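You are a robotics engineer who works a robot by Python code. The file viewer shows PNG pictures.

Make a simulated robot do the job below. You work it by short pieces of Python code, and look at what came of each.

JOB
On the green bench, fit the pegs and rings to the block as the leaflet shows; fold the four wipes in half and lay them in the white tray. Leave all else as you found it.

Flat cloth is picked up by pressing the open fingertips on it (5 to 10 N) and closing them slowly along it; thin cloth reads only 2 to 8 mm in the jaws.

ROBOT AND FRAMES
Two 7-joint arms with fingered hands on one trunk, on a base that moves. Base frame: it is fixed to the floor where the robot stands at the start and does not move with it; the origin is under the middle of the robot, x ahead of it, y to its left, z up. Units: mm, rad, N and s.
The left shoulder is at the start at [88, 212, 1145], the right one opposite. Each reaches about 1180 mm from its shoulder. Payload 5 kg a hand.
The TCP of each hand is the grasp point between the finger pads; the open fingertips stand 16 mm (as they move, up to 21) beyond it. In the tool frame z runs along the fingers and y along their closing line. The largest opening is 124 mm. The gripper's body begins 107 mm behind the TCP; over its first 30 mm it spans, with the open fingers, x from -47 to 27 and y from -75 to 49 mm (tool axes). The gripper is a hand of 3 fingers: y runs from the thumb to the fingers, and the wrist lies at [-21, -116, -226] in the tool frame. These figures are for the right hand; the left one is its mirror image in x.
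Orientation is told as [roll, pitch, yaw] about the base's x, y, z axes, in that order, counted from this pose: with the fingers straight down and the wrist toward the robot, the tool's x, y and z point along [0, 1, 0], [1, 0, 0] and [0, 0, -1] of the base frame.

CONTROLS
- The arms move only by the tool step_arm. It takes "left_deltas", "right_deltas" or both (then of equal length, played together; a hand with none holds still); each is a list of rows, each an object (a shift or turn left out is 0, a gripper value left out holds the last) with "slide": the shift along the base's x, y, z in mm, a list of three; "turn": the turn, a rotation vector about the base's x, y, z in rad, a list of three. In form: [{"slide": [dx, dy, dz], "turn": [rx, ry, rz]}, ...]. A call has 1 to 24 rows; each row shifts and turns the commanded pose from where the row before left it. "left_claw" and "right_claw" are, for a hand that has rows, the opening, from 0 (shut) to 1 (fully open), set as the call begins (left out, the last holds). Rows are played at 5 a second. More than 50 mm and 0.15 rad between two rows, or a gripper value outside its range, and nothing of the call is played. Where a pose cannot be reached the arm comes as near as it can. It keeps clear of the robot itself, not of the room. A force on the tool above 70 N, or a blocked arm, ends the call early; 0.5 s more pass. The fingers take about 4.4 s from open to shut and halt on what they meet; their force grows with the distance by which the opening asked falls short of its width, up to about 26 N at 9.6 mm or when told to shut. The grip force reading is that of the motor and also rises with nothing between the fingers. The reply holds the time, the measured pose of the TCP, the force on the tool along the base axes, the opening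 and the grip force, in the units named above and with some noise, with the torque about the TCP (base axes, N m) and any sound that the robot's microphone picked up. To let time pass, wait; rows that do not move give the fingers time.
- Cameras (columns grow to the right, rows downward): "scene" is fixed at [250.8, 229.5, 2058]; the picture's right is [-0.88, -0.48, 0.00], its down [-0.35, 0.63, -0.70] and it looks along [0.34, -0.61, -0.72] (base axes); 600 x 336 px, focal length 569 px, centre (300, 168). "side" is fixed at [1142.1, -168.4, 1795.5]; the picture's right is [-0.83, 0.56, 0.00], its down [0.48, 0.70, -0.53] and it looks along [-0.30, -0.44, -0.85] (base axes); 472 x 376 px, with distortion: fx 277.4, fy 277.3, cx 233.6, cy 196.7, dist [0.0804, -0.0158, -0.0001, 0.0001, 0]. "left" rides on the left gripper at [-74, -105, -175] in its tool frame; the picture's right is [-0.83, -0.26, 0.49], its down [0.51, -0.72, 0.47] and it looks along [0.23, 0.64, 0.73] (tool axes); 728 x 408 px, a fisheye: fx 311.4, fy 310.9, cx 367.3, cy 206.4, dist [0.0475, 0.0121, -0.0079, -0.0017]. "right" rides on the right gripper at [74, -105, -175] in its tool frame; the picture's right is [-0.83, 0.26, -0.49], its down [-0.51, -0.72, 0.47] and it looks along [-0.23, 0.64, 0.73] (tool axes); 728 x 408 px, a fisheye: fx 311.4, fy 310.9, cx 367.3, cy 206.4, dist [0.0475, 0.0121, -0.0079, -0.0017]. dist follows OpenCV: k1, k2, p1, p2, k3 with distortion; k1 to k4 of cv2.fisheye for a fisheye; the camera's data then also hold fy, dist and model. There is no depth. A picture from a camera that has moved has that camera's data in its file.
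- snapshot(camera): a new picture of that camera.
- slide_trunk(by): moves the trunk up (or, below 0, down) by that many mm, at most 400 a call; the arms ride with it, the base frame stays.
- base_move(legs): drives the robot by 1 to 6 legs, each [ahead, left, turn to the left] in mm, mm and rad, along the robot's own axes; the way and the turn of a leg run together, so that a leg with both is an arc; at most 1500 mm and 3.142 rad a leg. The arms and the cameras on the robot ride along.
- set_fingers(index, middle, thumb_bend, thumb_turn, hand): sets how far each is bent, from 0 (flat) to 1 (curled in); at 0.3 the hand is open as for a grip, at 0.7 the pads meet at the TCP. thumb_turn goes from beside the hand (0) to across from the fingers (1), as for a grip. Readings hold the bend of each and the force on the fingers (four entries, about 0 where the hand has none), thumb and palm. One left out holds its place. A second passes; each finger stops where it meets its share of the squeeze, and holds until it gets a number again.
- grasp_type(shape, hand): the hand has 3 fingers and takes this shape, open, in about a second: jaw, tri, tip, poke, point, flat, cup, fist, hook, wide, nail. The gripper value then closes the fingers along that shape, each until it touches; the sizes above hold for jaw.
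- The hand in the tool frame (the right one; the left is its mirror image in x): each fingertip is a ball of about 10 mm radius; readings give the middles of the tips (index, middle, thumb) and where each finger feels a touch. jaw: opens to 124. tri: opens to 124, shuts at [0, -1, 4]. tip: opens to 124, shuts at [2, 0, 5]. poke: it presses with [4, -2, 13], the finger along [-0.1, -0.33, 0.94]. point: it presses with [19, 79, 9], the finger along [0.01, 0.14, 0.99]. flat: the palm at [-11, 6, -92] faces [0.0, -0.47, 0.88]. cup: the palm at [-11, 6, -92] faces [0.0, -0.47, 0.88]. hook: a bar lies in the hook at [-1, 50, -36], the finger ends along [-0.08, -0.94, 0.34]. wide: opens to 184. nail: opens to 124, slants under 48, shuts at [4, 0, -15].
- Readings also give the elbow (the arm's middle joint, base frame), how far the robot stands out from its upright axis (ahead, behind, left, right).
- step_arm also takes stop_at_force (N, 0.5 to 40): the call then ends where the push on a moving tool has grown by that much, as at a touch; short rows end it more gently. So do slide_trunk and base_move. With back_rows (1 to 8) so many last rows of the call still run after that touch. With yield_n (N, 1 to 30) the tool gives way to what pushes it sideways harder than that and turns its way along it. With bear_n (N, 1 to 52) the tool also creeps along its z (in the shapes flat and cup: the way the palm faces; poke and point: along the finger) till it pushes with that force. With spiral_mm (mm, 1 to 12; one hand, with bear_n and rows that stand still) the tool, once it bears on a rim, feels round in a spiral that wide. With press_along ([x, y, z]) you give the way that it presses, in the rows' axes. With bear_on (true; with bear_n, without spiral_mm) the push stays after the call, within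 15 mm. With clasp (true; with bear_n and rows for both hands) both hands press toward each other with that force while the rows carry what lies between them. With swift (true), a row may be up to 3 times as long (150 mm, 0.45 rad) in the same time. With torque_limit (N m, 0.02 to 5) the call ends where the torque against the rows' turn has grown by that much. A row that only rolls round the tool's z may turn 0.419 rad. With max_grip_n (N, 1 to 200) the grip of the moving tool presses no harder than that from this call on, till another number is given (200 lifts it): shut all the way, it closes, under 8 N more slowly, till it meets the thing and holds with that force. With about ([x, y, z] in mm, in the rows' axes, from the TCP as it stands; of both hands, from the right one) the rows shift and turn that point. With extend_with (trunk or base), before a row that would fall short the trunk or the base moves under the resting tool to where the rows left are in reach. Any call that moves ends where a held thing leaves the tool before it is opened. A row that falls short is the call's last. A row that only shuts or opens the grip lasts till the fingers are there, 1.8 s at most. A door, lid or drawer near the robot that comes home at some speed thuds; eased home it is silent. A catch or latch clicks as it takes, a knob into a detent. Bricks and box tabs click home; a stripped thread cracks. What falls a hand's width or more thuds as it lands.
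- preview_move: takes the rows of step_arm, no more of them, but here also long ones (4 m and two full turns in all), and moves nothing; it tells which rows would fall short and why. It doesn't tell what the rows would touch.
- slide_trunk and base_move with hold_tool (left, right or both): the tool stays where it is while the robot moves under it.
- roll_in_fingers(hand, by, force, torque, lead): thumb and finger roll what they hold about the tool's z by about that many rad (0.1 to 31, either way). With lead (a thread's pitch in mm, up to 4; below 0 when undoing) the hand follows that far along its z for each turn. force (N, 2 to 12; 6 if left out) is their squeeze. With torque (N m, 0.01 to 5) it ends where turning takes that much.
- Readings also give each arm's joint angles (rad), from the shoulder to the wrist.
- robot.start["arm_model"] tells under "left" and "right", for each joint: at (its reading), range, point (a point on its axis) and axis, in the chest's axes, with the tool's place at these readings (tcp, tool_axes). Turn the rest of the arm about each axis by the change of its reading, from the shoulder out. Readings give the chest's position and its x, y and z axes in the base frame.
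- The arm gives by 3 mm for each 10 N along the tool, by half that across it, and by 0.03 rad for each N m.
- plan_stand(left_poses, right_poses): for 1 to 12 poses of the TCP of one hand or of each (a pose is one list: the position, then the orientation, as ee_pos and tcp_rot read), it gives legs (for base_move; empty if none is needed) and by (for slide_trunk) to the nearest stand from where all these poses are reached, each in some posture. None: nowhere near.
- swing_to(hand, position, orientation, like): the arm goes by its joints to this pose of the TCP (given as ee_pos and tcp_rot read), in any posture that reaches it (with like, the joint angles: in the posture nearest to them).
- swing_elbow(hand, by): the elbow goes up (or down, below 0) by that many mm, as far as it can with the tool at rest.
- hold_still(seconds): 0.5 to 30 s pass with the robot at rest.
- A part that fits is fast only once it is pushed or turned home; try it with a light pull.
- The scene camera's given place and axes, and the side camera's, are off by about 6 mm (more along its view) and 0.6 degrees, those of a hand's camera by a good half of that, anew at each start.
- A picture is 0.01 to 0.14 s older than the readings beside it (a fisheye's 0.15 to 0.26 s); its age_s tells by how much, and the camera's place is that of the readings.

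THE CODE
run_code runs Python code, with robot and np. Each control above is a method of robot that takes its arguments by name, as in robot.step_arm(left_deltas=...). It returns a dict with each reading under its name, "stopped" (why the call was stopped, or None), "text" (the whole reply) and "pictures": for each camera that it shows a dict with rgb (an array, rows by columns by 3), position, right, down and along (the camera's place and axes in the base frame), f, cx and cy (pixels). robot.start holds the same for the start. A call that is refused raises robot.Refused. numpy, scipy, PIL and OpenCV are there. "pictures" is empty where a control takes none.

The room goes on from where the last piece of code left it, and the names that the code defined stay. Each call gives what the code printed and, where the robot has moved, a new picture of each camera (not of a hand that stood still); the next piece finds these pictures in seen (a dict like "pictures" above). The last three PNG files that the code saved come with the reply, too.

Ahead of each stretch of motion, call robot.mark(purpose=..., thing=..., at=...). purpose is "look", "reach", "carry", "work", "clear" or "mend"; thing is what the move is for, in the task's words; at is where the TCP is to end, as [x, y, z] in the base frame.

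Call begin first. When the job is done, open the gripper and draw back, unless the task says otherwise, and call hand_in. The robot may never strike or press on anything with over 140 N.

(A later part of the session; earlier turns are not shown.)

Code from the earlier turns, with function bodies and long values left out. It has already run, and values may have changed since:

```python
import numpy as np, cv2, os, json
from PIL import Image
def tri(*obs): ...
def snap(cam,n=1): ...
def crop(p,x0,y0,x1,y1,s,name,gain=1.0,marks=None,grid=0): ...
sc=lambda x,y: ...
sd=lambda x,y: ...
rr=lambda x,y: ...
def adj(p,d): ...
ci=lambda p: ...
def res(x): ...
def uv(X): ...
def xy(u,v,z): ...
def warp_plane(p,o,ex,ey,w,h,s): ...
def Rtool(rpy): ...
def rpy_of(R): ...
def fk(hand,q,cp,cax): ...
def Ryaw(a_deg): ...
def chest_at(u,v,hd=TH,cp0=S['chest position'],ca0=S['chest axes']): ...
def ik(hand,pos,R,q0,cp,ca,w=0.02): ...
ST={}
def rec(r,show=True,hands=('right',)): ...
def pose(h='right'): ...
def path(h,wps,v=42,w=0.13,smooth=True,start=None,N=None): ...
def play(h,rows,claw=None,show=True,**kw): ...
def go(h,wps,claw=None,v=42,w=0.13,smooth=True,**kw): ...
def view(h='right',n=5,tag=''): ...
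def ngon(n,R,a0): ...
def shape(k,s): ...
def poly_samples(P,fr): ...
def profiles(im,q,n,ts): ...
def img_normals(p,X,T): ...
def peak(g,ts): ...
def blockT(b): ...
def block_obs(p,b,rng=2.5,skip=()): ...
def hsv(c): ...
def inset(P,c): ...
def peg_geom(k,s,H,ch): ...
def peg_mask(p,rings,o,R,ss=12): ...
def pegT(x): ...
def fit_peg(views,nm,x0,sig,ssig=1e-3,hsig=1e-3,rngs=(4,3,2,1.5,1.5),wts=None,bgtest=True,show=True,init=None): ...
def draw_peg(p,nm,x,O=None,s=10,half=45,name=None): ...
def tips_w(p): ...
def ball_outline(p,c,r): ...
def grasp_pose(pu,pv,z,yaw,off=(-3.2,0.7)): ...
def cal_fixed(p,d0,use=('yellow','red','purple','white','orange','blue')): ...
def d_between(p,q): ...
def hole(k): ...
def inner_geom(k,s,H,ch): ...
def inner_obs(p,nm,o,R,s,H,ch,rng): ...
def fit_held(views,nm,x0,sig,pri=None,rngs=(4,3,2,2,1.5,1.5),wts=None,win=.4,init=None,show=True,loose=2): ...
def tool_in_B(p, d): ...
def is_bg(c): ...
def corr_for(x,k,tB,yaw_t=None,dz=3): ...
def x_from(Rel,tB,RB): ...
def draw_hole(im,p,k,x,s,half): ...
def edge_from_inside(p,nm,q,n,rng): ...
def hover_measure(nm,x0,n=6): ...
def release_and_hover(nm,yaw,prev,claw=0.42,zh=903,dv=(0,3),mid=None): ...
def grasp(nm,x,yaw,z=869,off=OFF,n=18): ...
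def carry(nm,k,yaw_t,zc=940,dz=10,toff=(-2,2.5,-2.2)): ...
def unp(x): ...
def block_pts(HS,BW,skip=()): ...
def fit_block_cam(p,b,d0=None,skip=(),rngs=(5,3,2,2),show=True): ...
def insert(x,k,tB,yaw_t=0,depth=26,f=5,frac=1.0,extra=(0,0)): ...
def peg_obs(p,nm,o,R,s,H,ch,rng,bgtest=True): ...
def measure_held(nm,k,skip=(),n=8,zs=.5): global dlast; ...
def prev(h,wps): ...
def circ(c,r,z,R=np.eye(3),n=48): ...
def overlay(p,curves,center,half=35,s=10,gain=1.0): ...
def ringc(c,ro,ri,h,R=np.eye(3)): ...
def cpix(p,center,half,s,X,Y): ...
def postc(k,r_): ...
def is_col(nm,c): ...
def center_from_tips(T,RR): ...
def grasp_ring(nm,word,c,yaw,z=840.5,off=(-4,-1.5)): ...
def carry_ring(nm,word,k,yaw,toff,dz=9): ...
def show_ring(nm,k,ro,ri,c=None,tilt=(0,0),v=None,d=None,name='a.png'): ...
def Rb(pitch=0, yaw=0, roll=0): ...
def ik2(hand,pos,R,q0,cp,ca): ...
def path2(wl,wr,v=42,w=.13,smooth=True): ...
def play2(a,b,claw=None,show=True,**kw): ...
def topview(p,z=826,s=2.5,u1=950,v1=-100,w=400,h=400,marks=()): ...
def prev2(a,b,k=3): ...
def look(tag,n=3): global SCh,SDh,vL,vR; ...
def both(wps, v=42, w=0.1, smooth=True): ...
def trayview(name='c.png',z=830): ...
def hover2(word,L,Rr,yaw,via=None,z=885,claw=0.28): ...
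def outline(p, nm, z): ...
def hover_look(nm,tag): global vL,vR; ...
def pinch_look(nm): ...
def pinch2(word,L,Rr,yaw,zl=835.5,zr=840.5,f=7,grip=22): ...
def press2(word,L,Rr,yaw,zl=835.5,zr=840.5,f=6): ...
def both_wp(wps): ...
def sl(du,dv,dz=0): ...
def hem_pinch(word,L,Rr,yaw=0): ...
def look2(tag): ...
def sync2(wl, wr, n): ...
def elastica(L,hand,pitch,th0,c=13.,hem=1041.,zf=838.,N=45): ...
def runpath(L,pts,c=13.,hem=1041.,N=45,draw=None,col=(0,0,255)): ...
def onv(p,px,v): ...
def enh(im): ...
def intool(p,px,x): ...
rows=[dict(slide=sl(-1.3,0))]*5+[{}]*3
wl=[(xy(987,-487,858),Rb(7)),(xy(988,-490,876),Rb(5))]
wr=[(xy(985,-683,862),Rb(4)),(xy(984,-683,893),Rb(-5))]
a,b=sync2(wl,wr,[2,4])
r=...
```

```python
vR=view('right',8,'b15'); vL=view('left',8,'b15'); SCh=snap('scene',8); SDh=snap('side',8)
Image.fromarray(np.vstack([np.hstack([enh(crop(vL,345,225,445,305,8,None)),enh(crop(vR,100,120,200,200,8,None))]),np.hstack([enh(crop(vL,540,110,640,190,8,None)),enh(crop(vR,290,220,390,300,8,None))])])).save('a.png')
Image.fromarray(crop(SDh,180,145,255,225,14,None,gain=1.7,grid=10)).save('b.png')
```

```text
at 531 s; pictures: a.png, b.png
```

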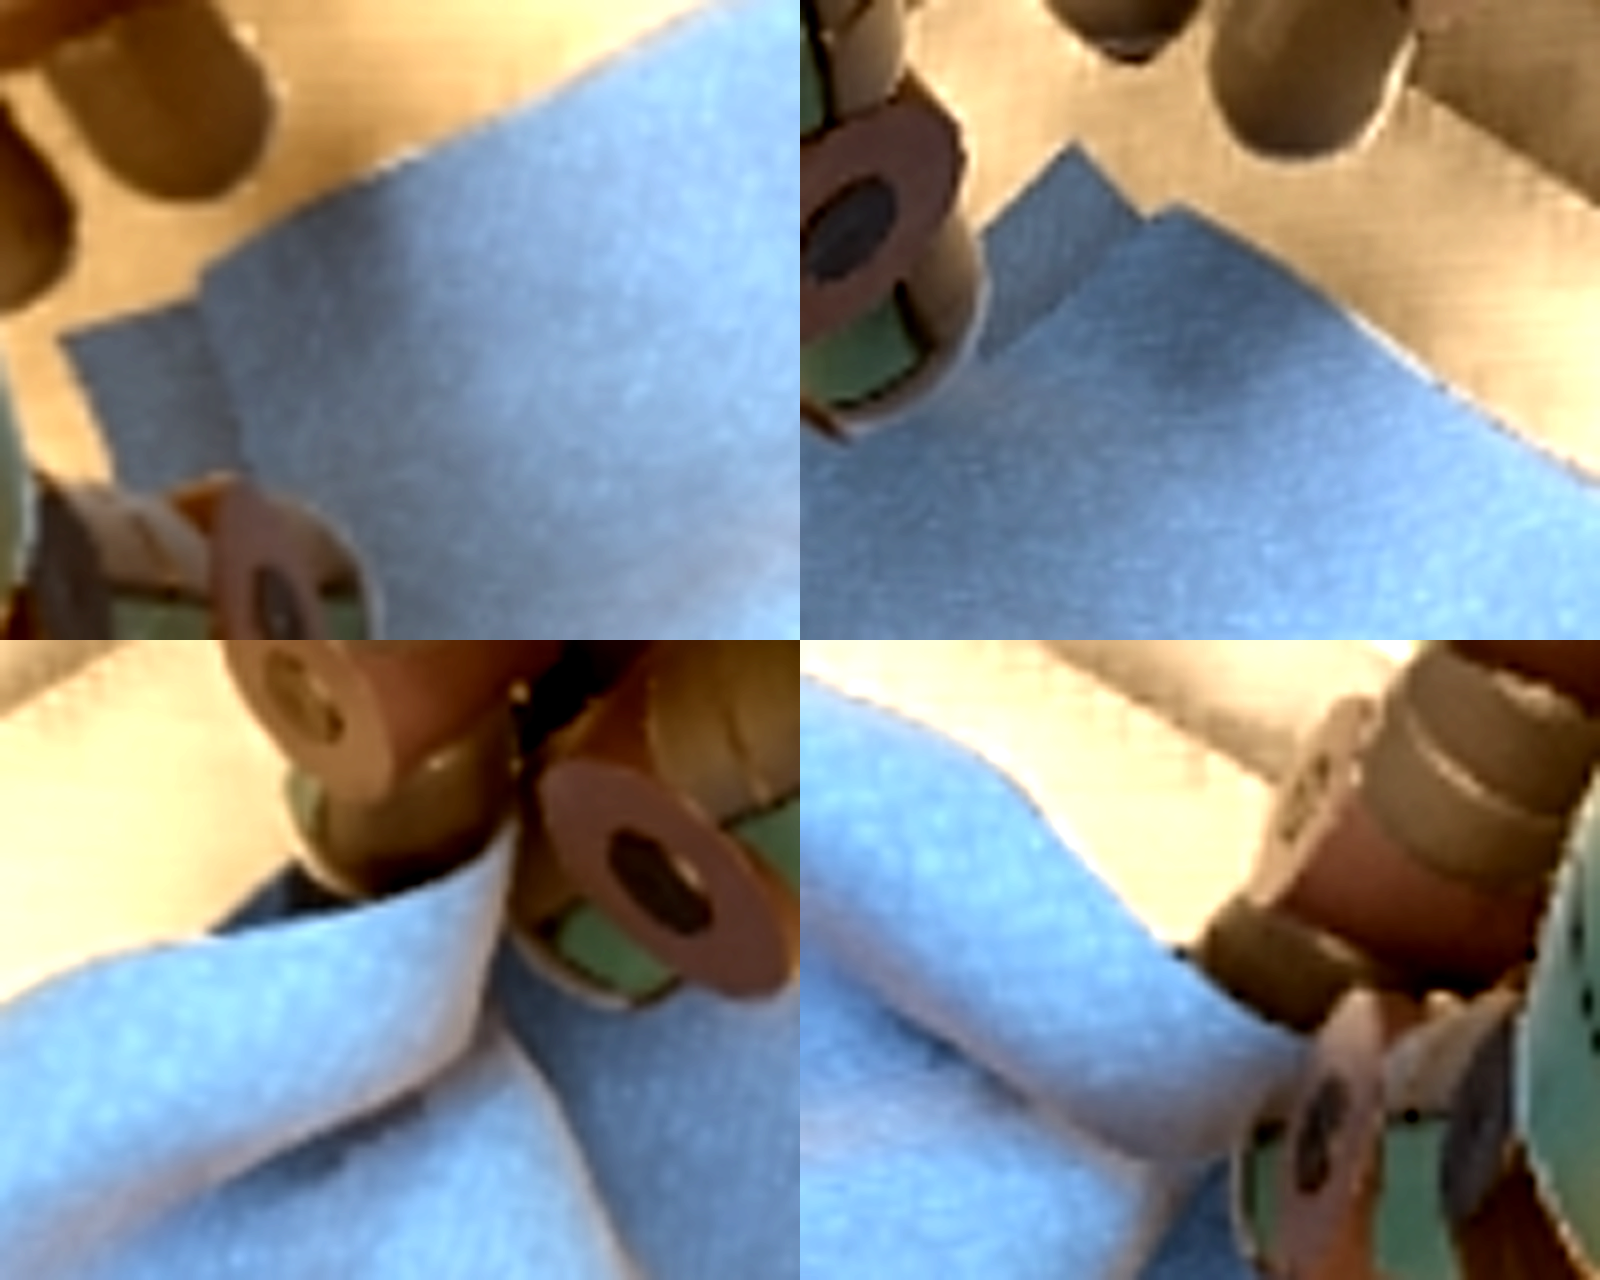

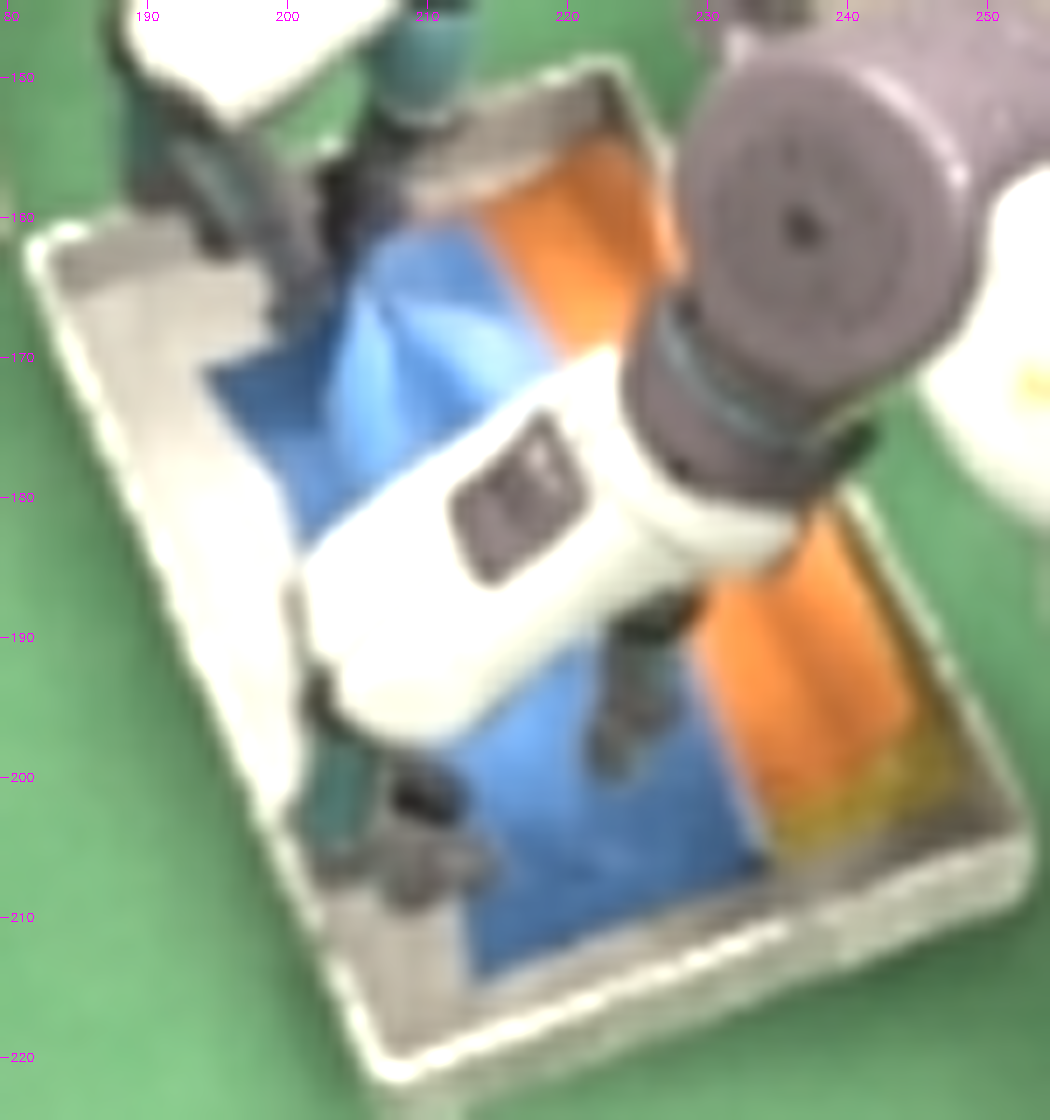

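```python
robot.mark(purpose='mend',thing='blue wipe',at=list(xy(936,-481,850)))
wl=[(xy(950,-483,880),Rb(1)),(xy(936,-481,872),Rb(0))]
wr=[(xy(992,-683,886),Rb(-2)),(xy(1003,-683,874),Rb(3))]
a,b=sync2(wl,wr,[3,2])
r=rec(robot.step_arm(left_deltas=a,right_deltas=b,left_claw=0.2),hands=('left','right'))
look2('over crease L')
```

```text
t 532.6 stopped None
  left uvz [ 935.9 -481.2  872.8] rpy [-0.1  0.1 -0. ] F [-0.2, -0.2, 1.8] w 24.3 g 0.1 elb [ 663.  -49. 1039.]
  right uvz [1002.9 -682.6  874.1] rpy [ 0.   2.8 -0.1] F [-0.2, 0.1, 0.0] w 0.0 g 21.8 elb [ 491. -877. 1084.]
at 533 s; pictures: scene, right, left, side, b.png, a.png, c.png
```

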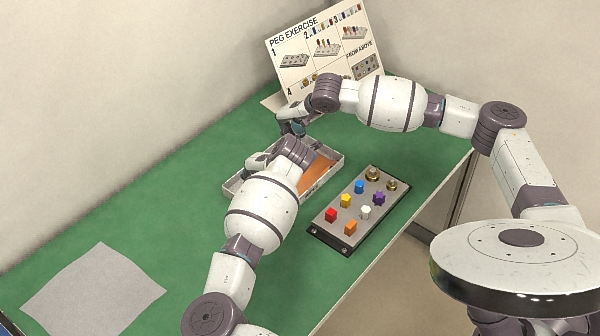

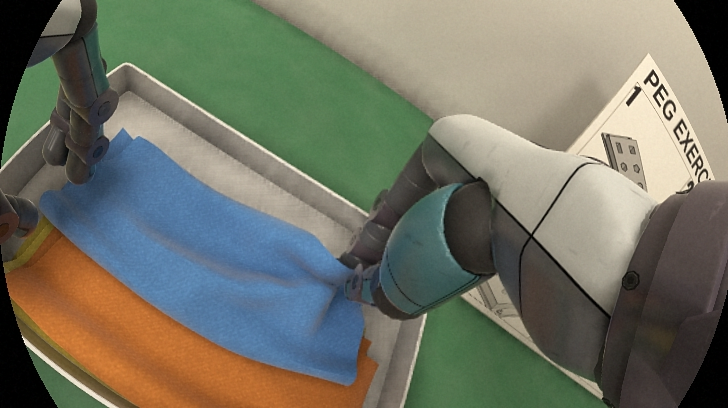

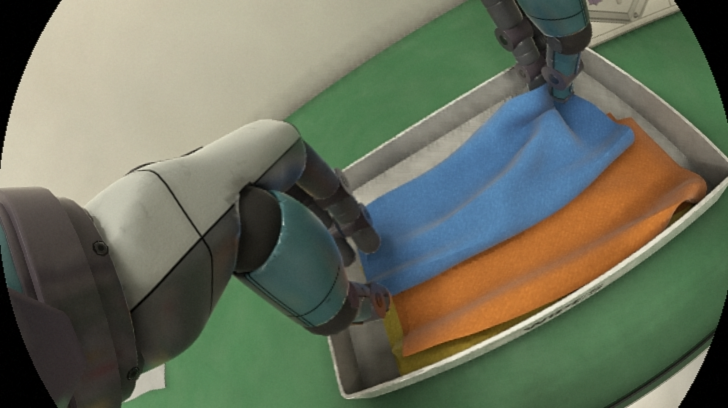

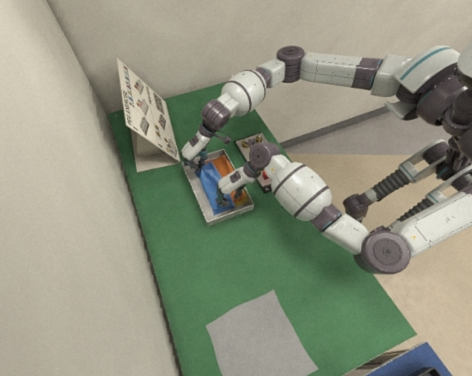

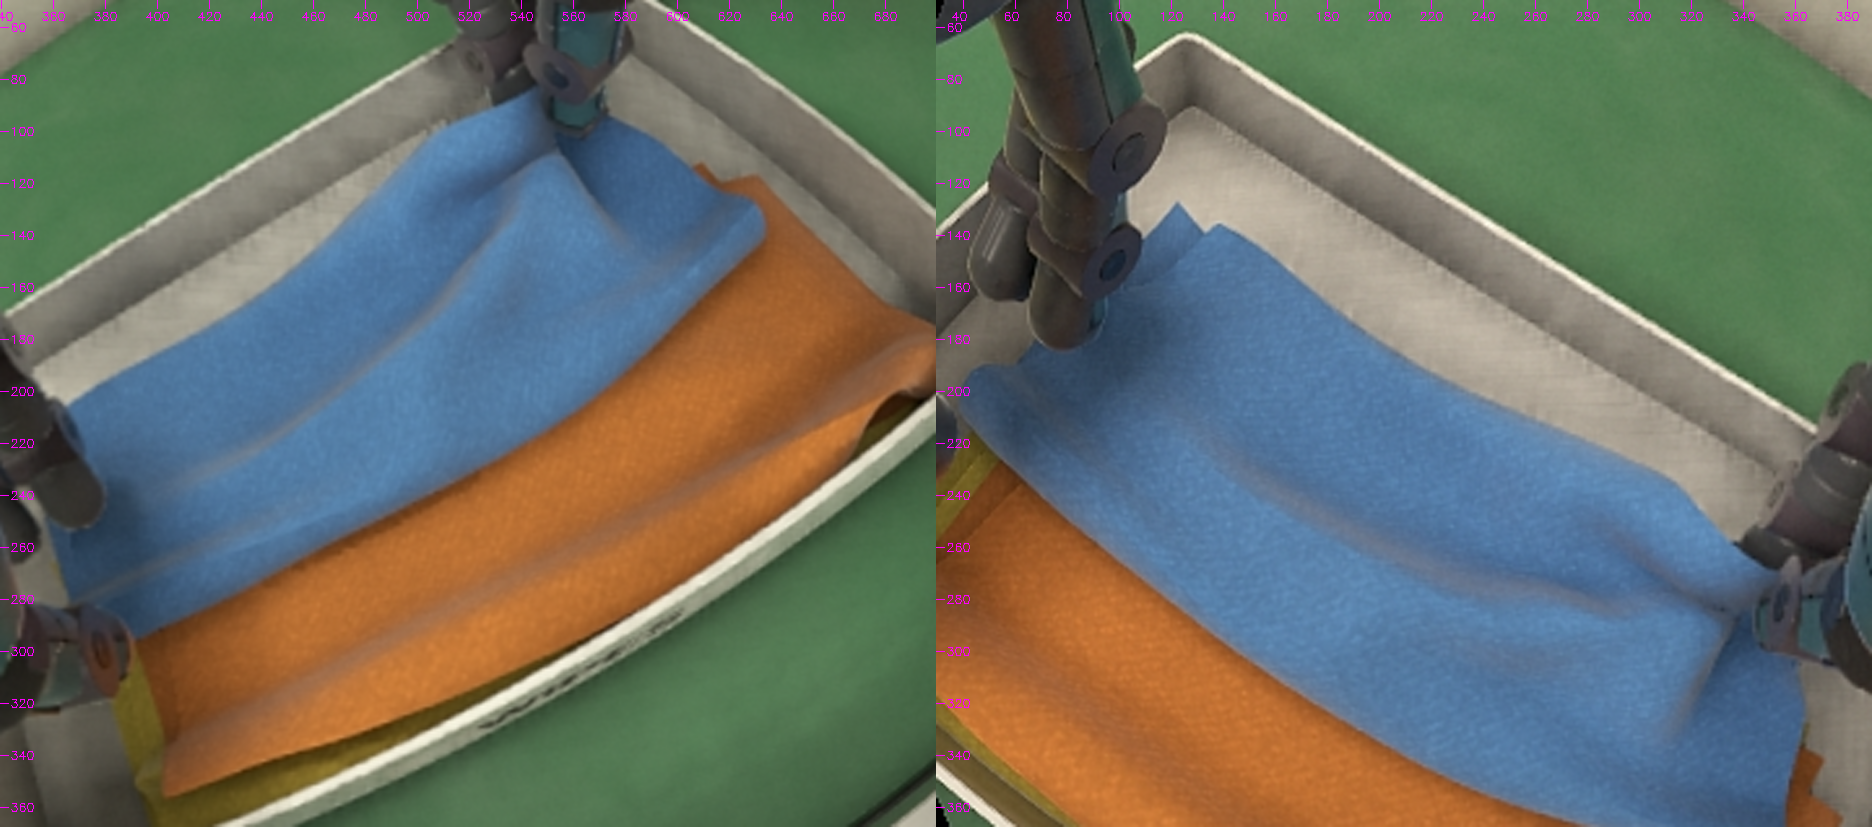

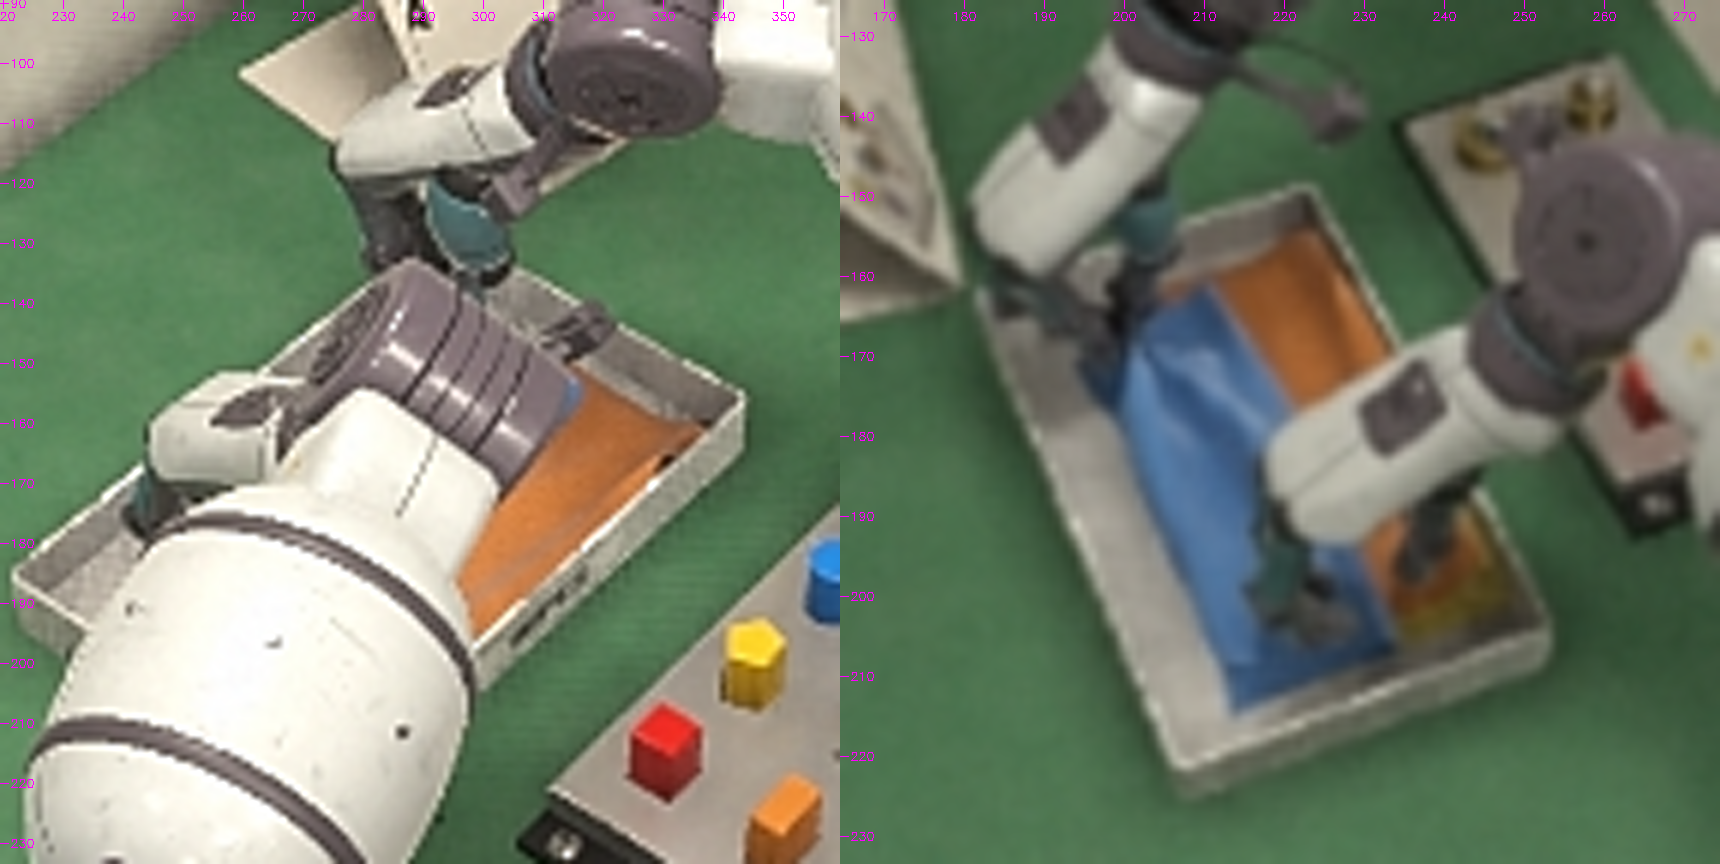

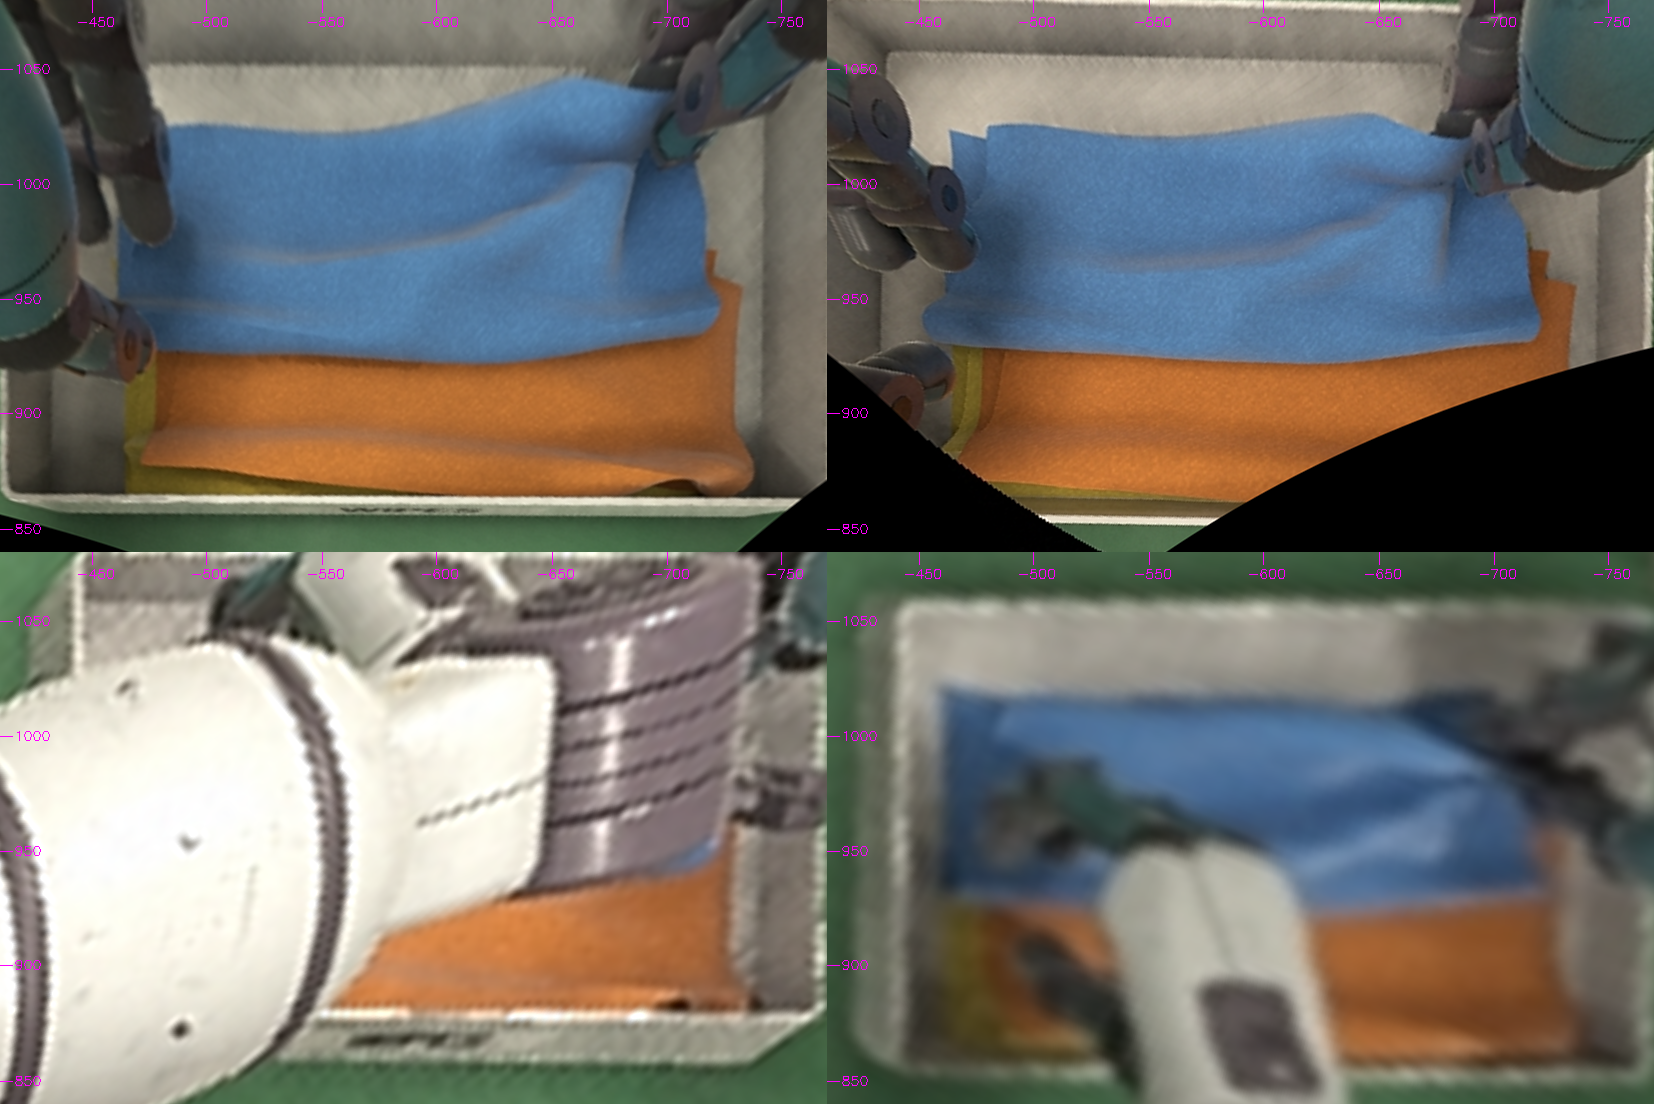

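```python
look2('resume')
for h in('left','right'): print(h,uv(pose(h)[0]).round(1),ST[h+'_fingertips'],ST[h+'_width'])
```

```text
left [ 935.9 -481.2  872.8] [[-7.8, 22.1, 5.2], [15.2, 21.7, 5.2], [0.0, -23.1, 4.3]] 24.3
right [1002.9 -682.6  874.1] [[8.3, 4.6, 4.0], [-16.9, 0.1, 4.1], [-3.8, -10.8, 3.1]] 0.0
at 533 s; pictures: b.png, a.png, c.png
```

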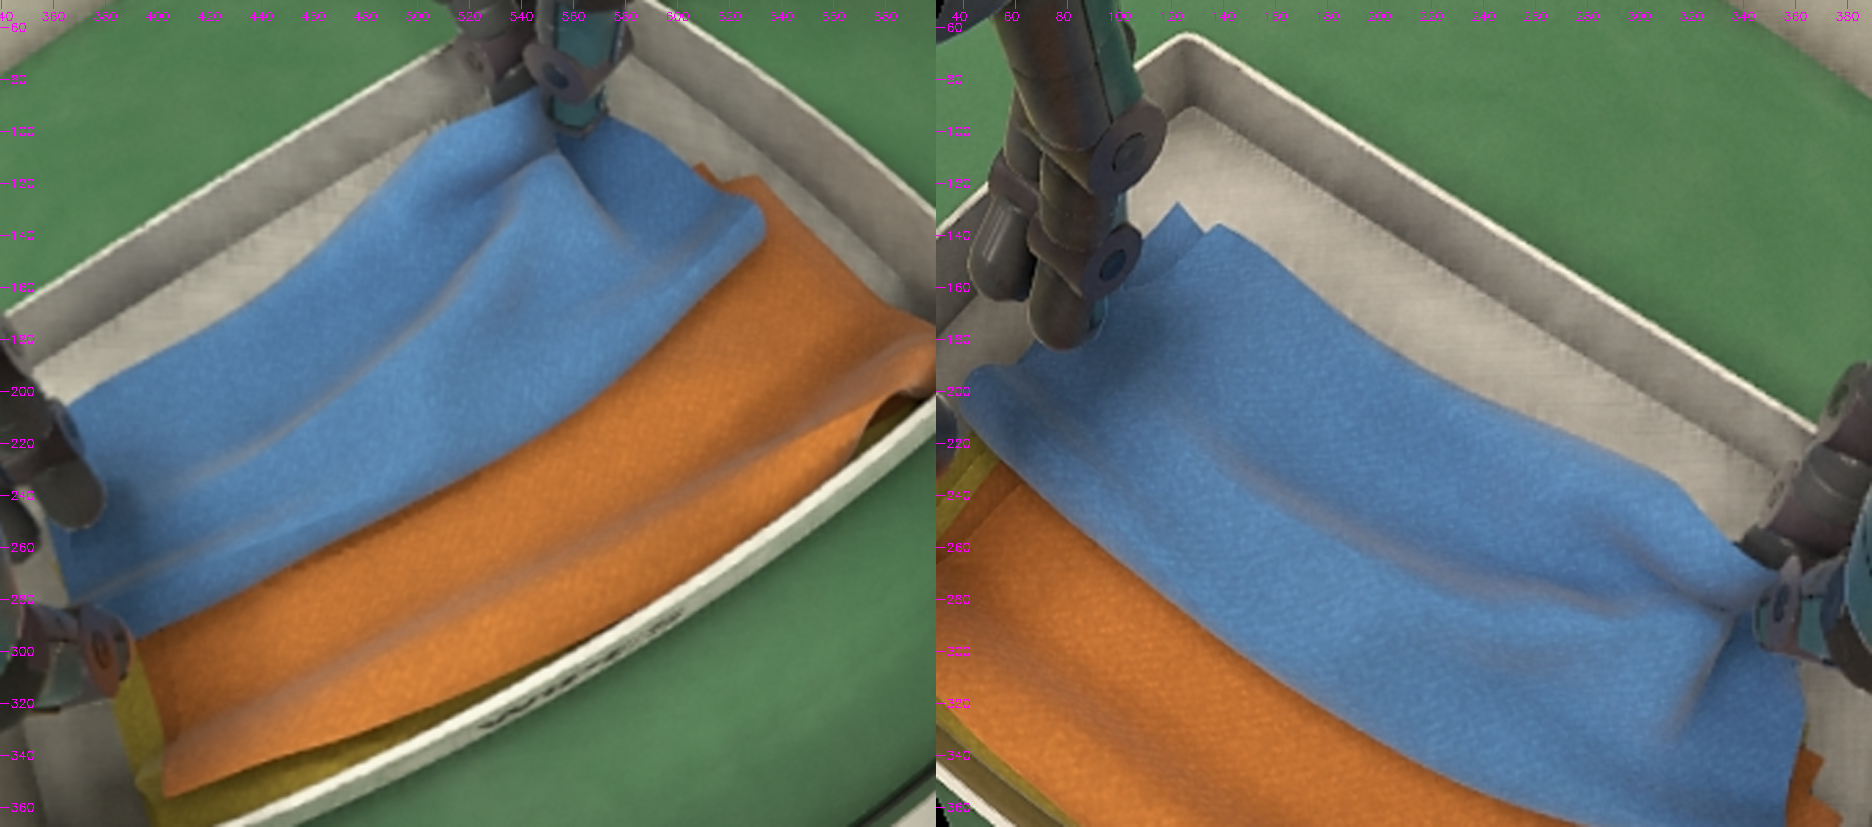

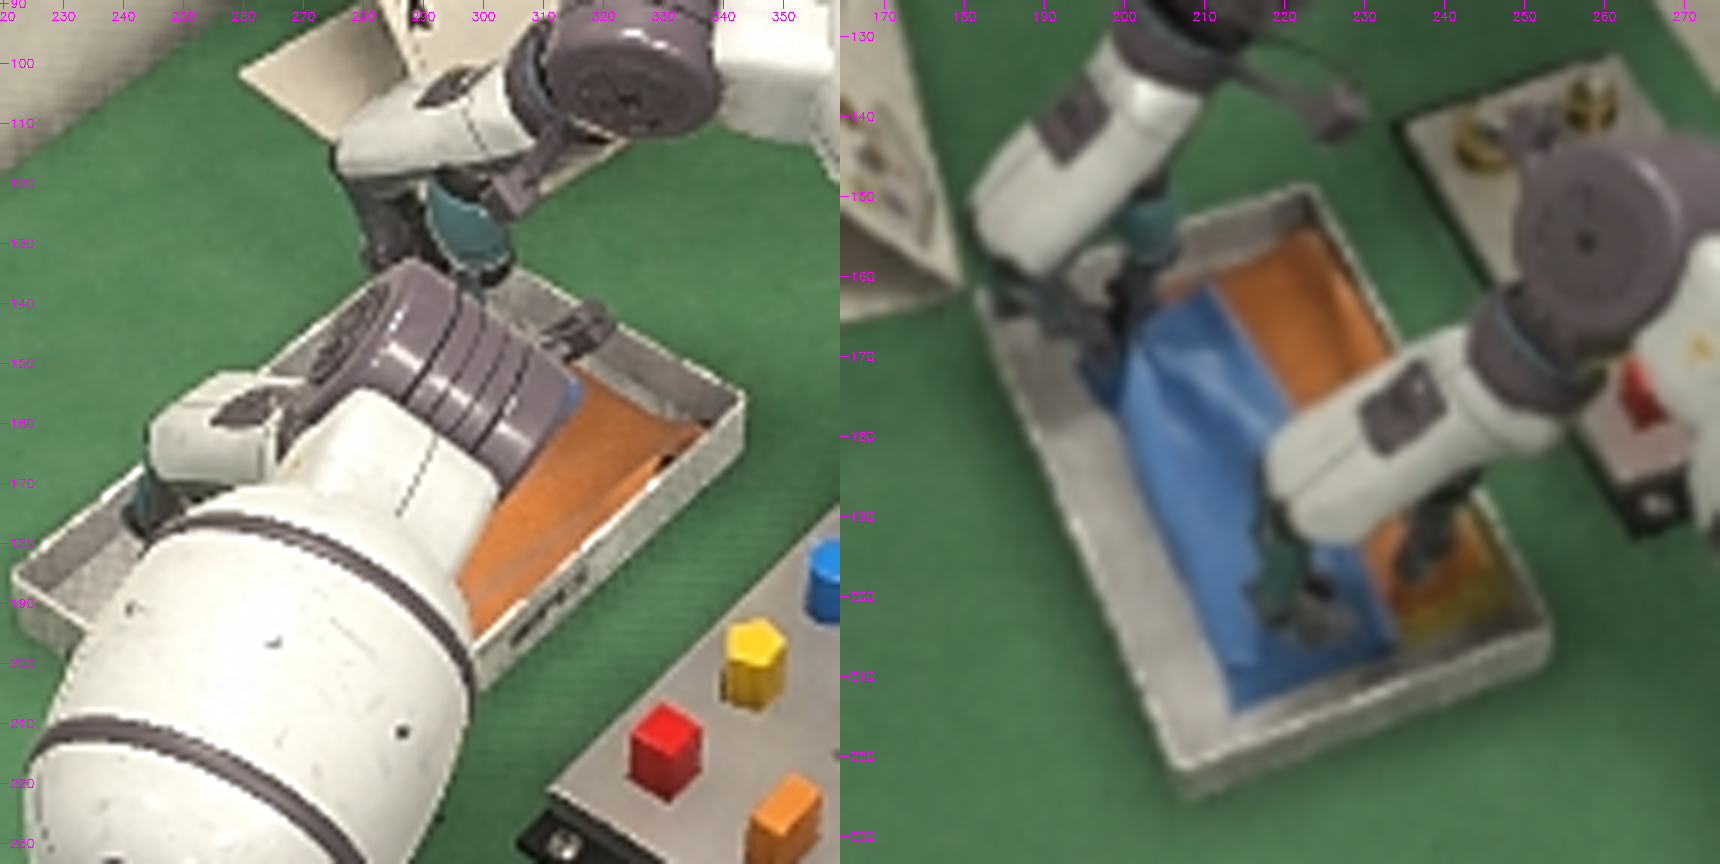

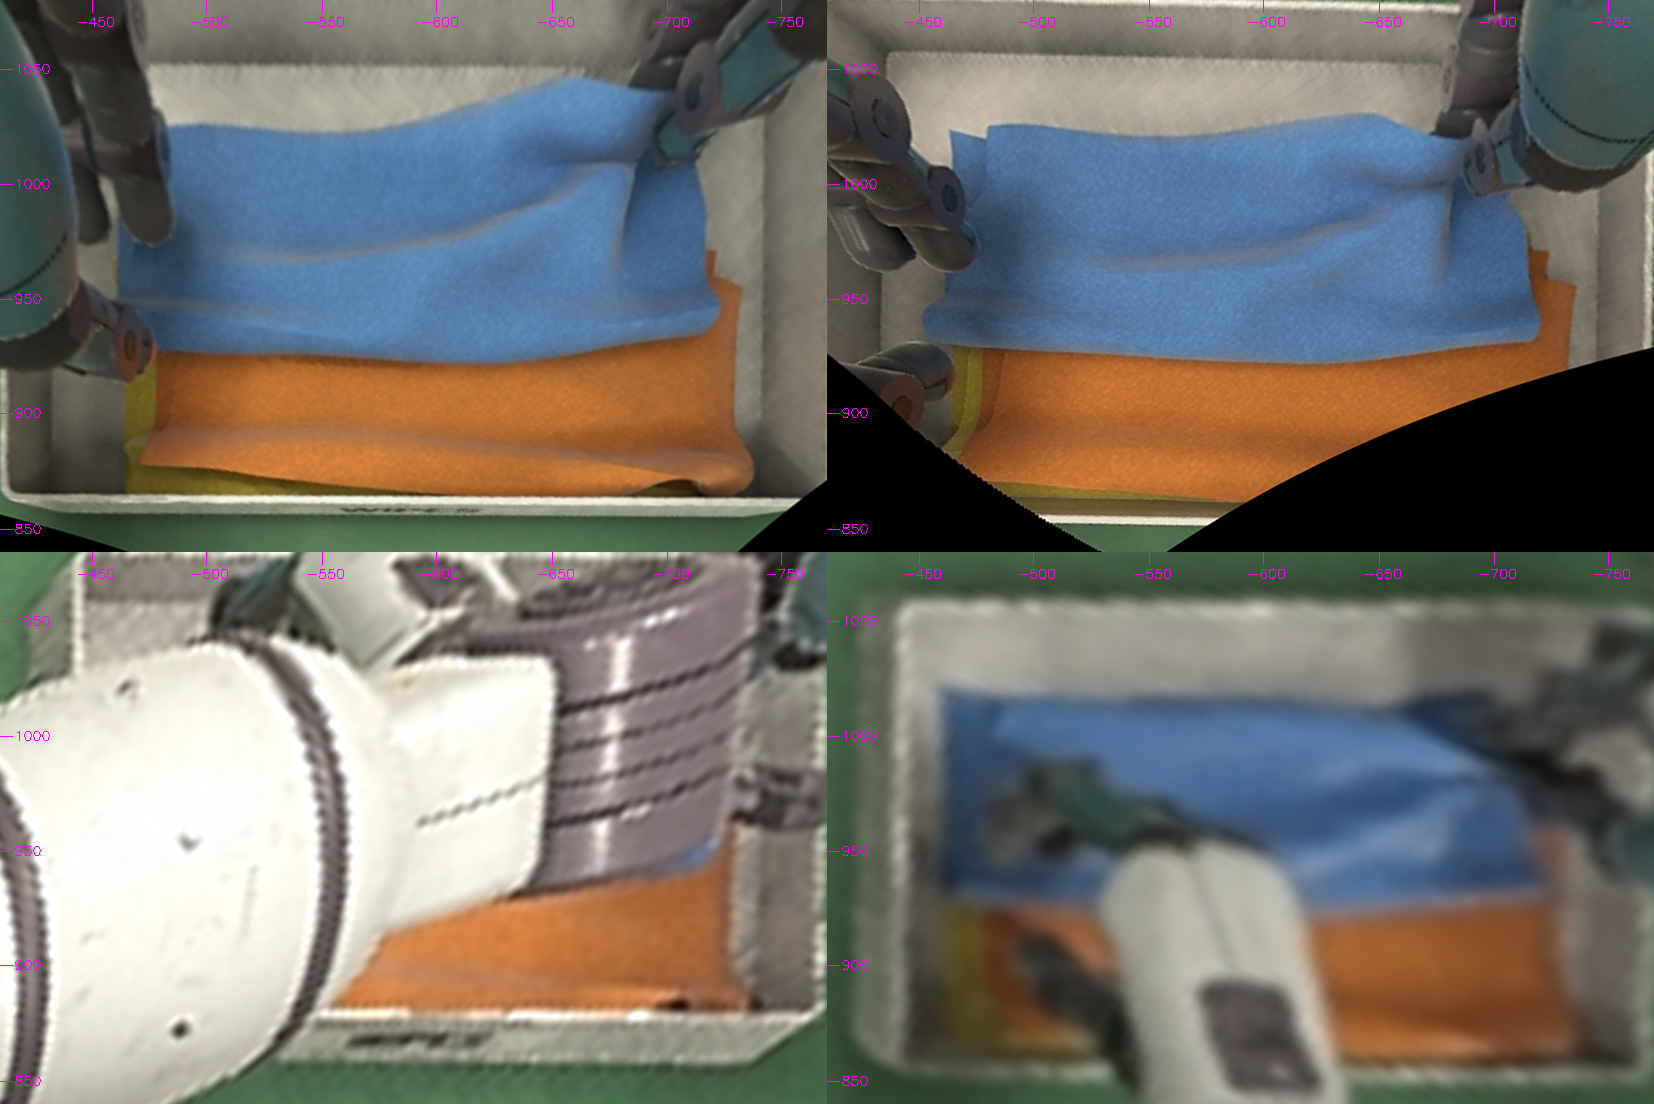

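```python
robot.mark(purpose='mend',thing='blue wipe',at=list(xy(934,-482,848.5)))
r=go('left',[(xy(934,-482,856),Rb(0),9),(xy(934,-482,848.5),Rb(0),4)],smooth=False)
r=play('left',[{}]*6,claw=0.0,max_grip_n=22)
print(r['left_fingertips'])
look2('left crease pinch')
```

```text
t 533.8 stopped None
  left uvz [ 934.  -481.4  847.8] rpy [ 0.3 -0.3 -0. ] F [-0.2, -0.3, 1.5] w 24.3 g 0.1 elb [ 660.  -50. 1025.]
t 536.6 stopped None
  left uvz [ 934.  -481.4  848. ] rpy [ 0.3 -0.3 -0. ] F [-0.4, -0.4, 1.8] w 0.0 g 22.5 elb [ 660.  -50. 1025.]
[[-4.9, 4.1, 4.9], [15.3, 1.7, 4.2], [3.4, -11.6, 3.5]]
at 537 s; pictures: scene, left, side, b.png, a.png, c.png
```

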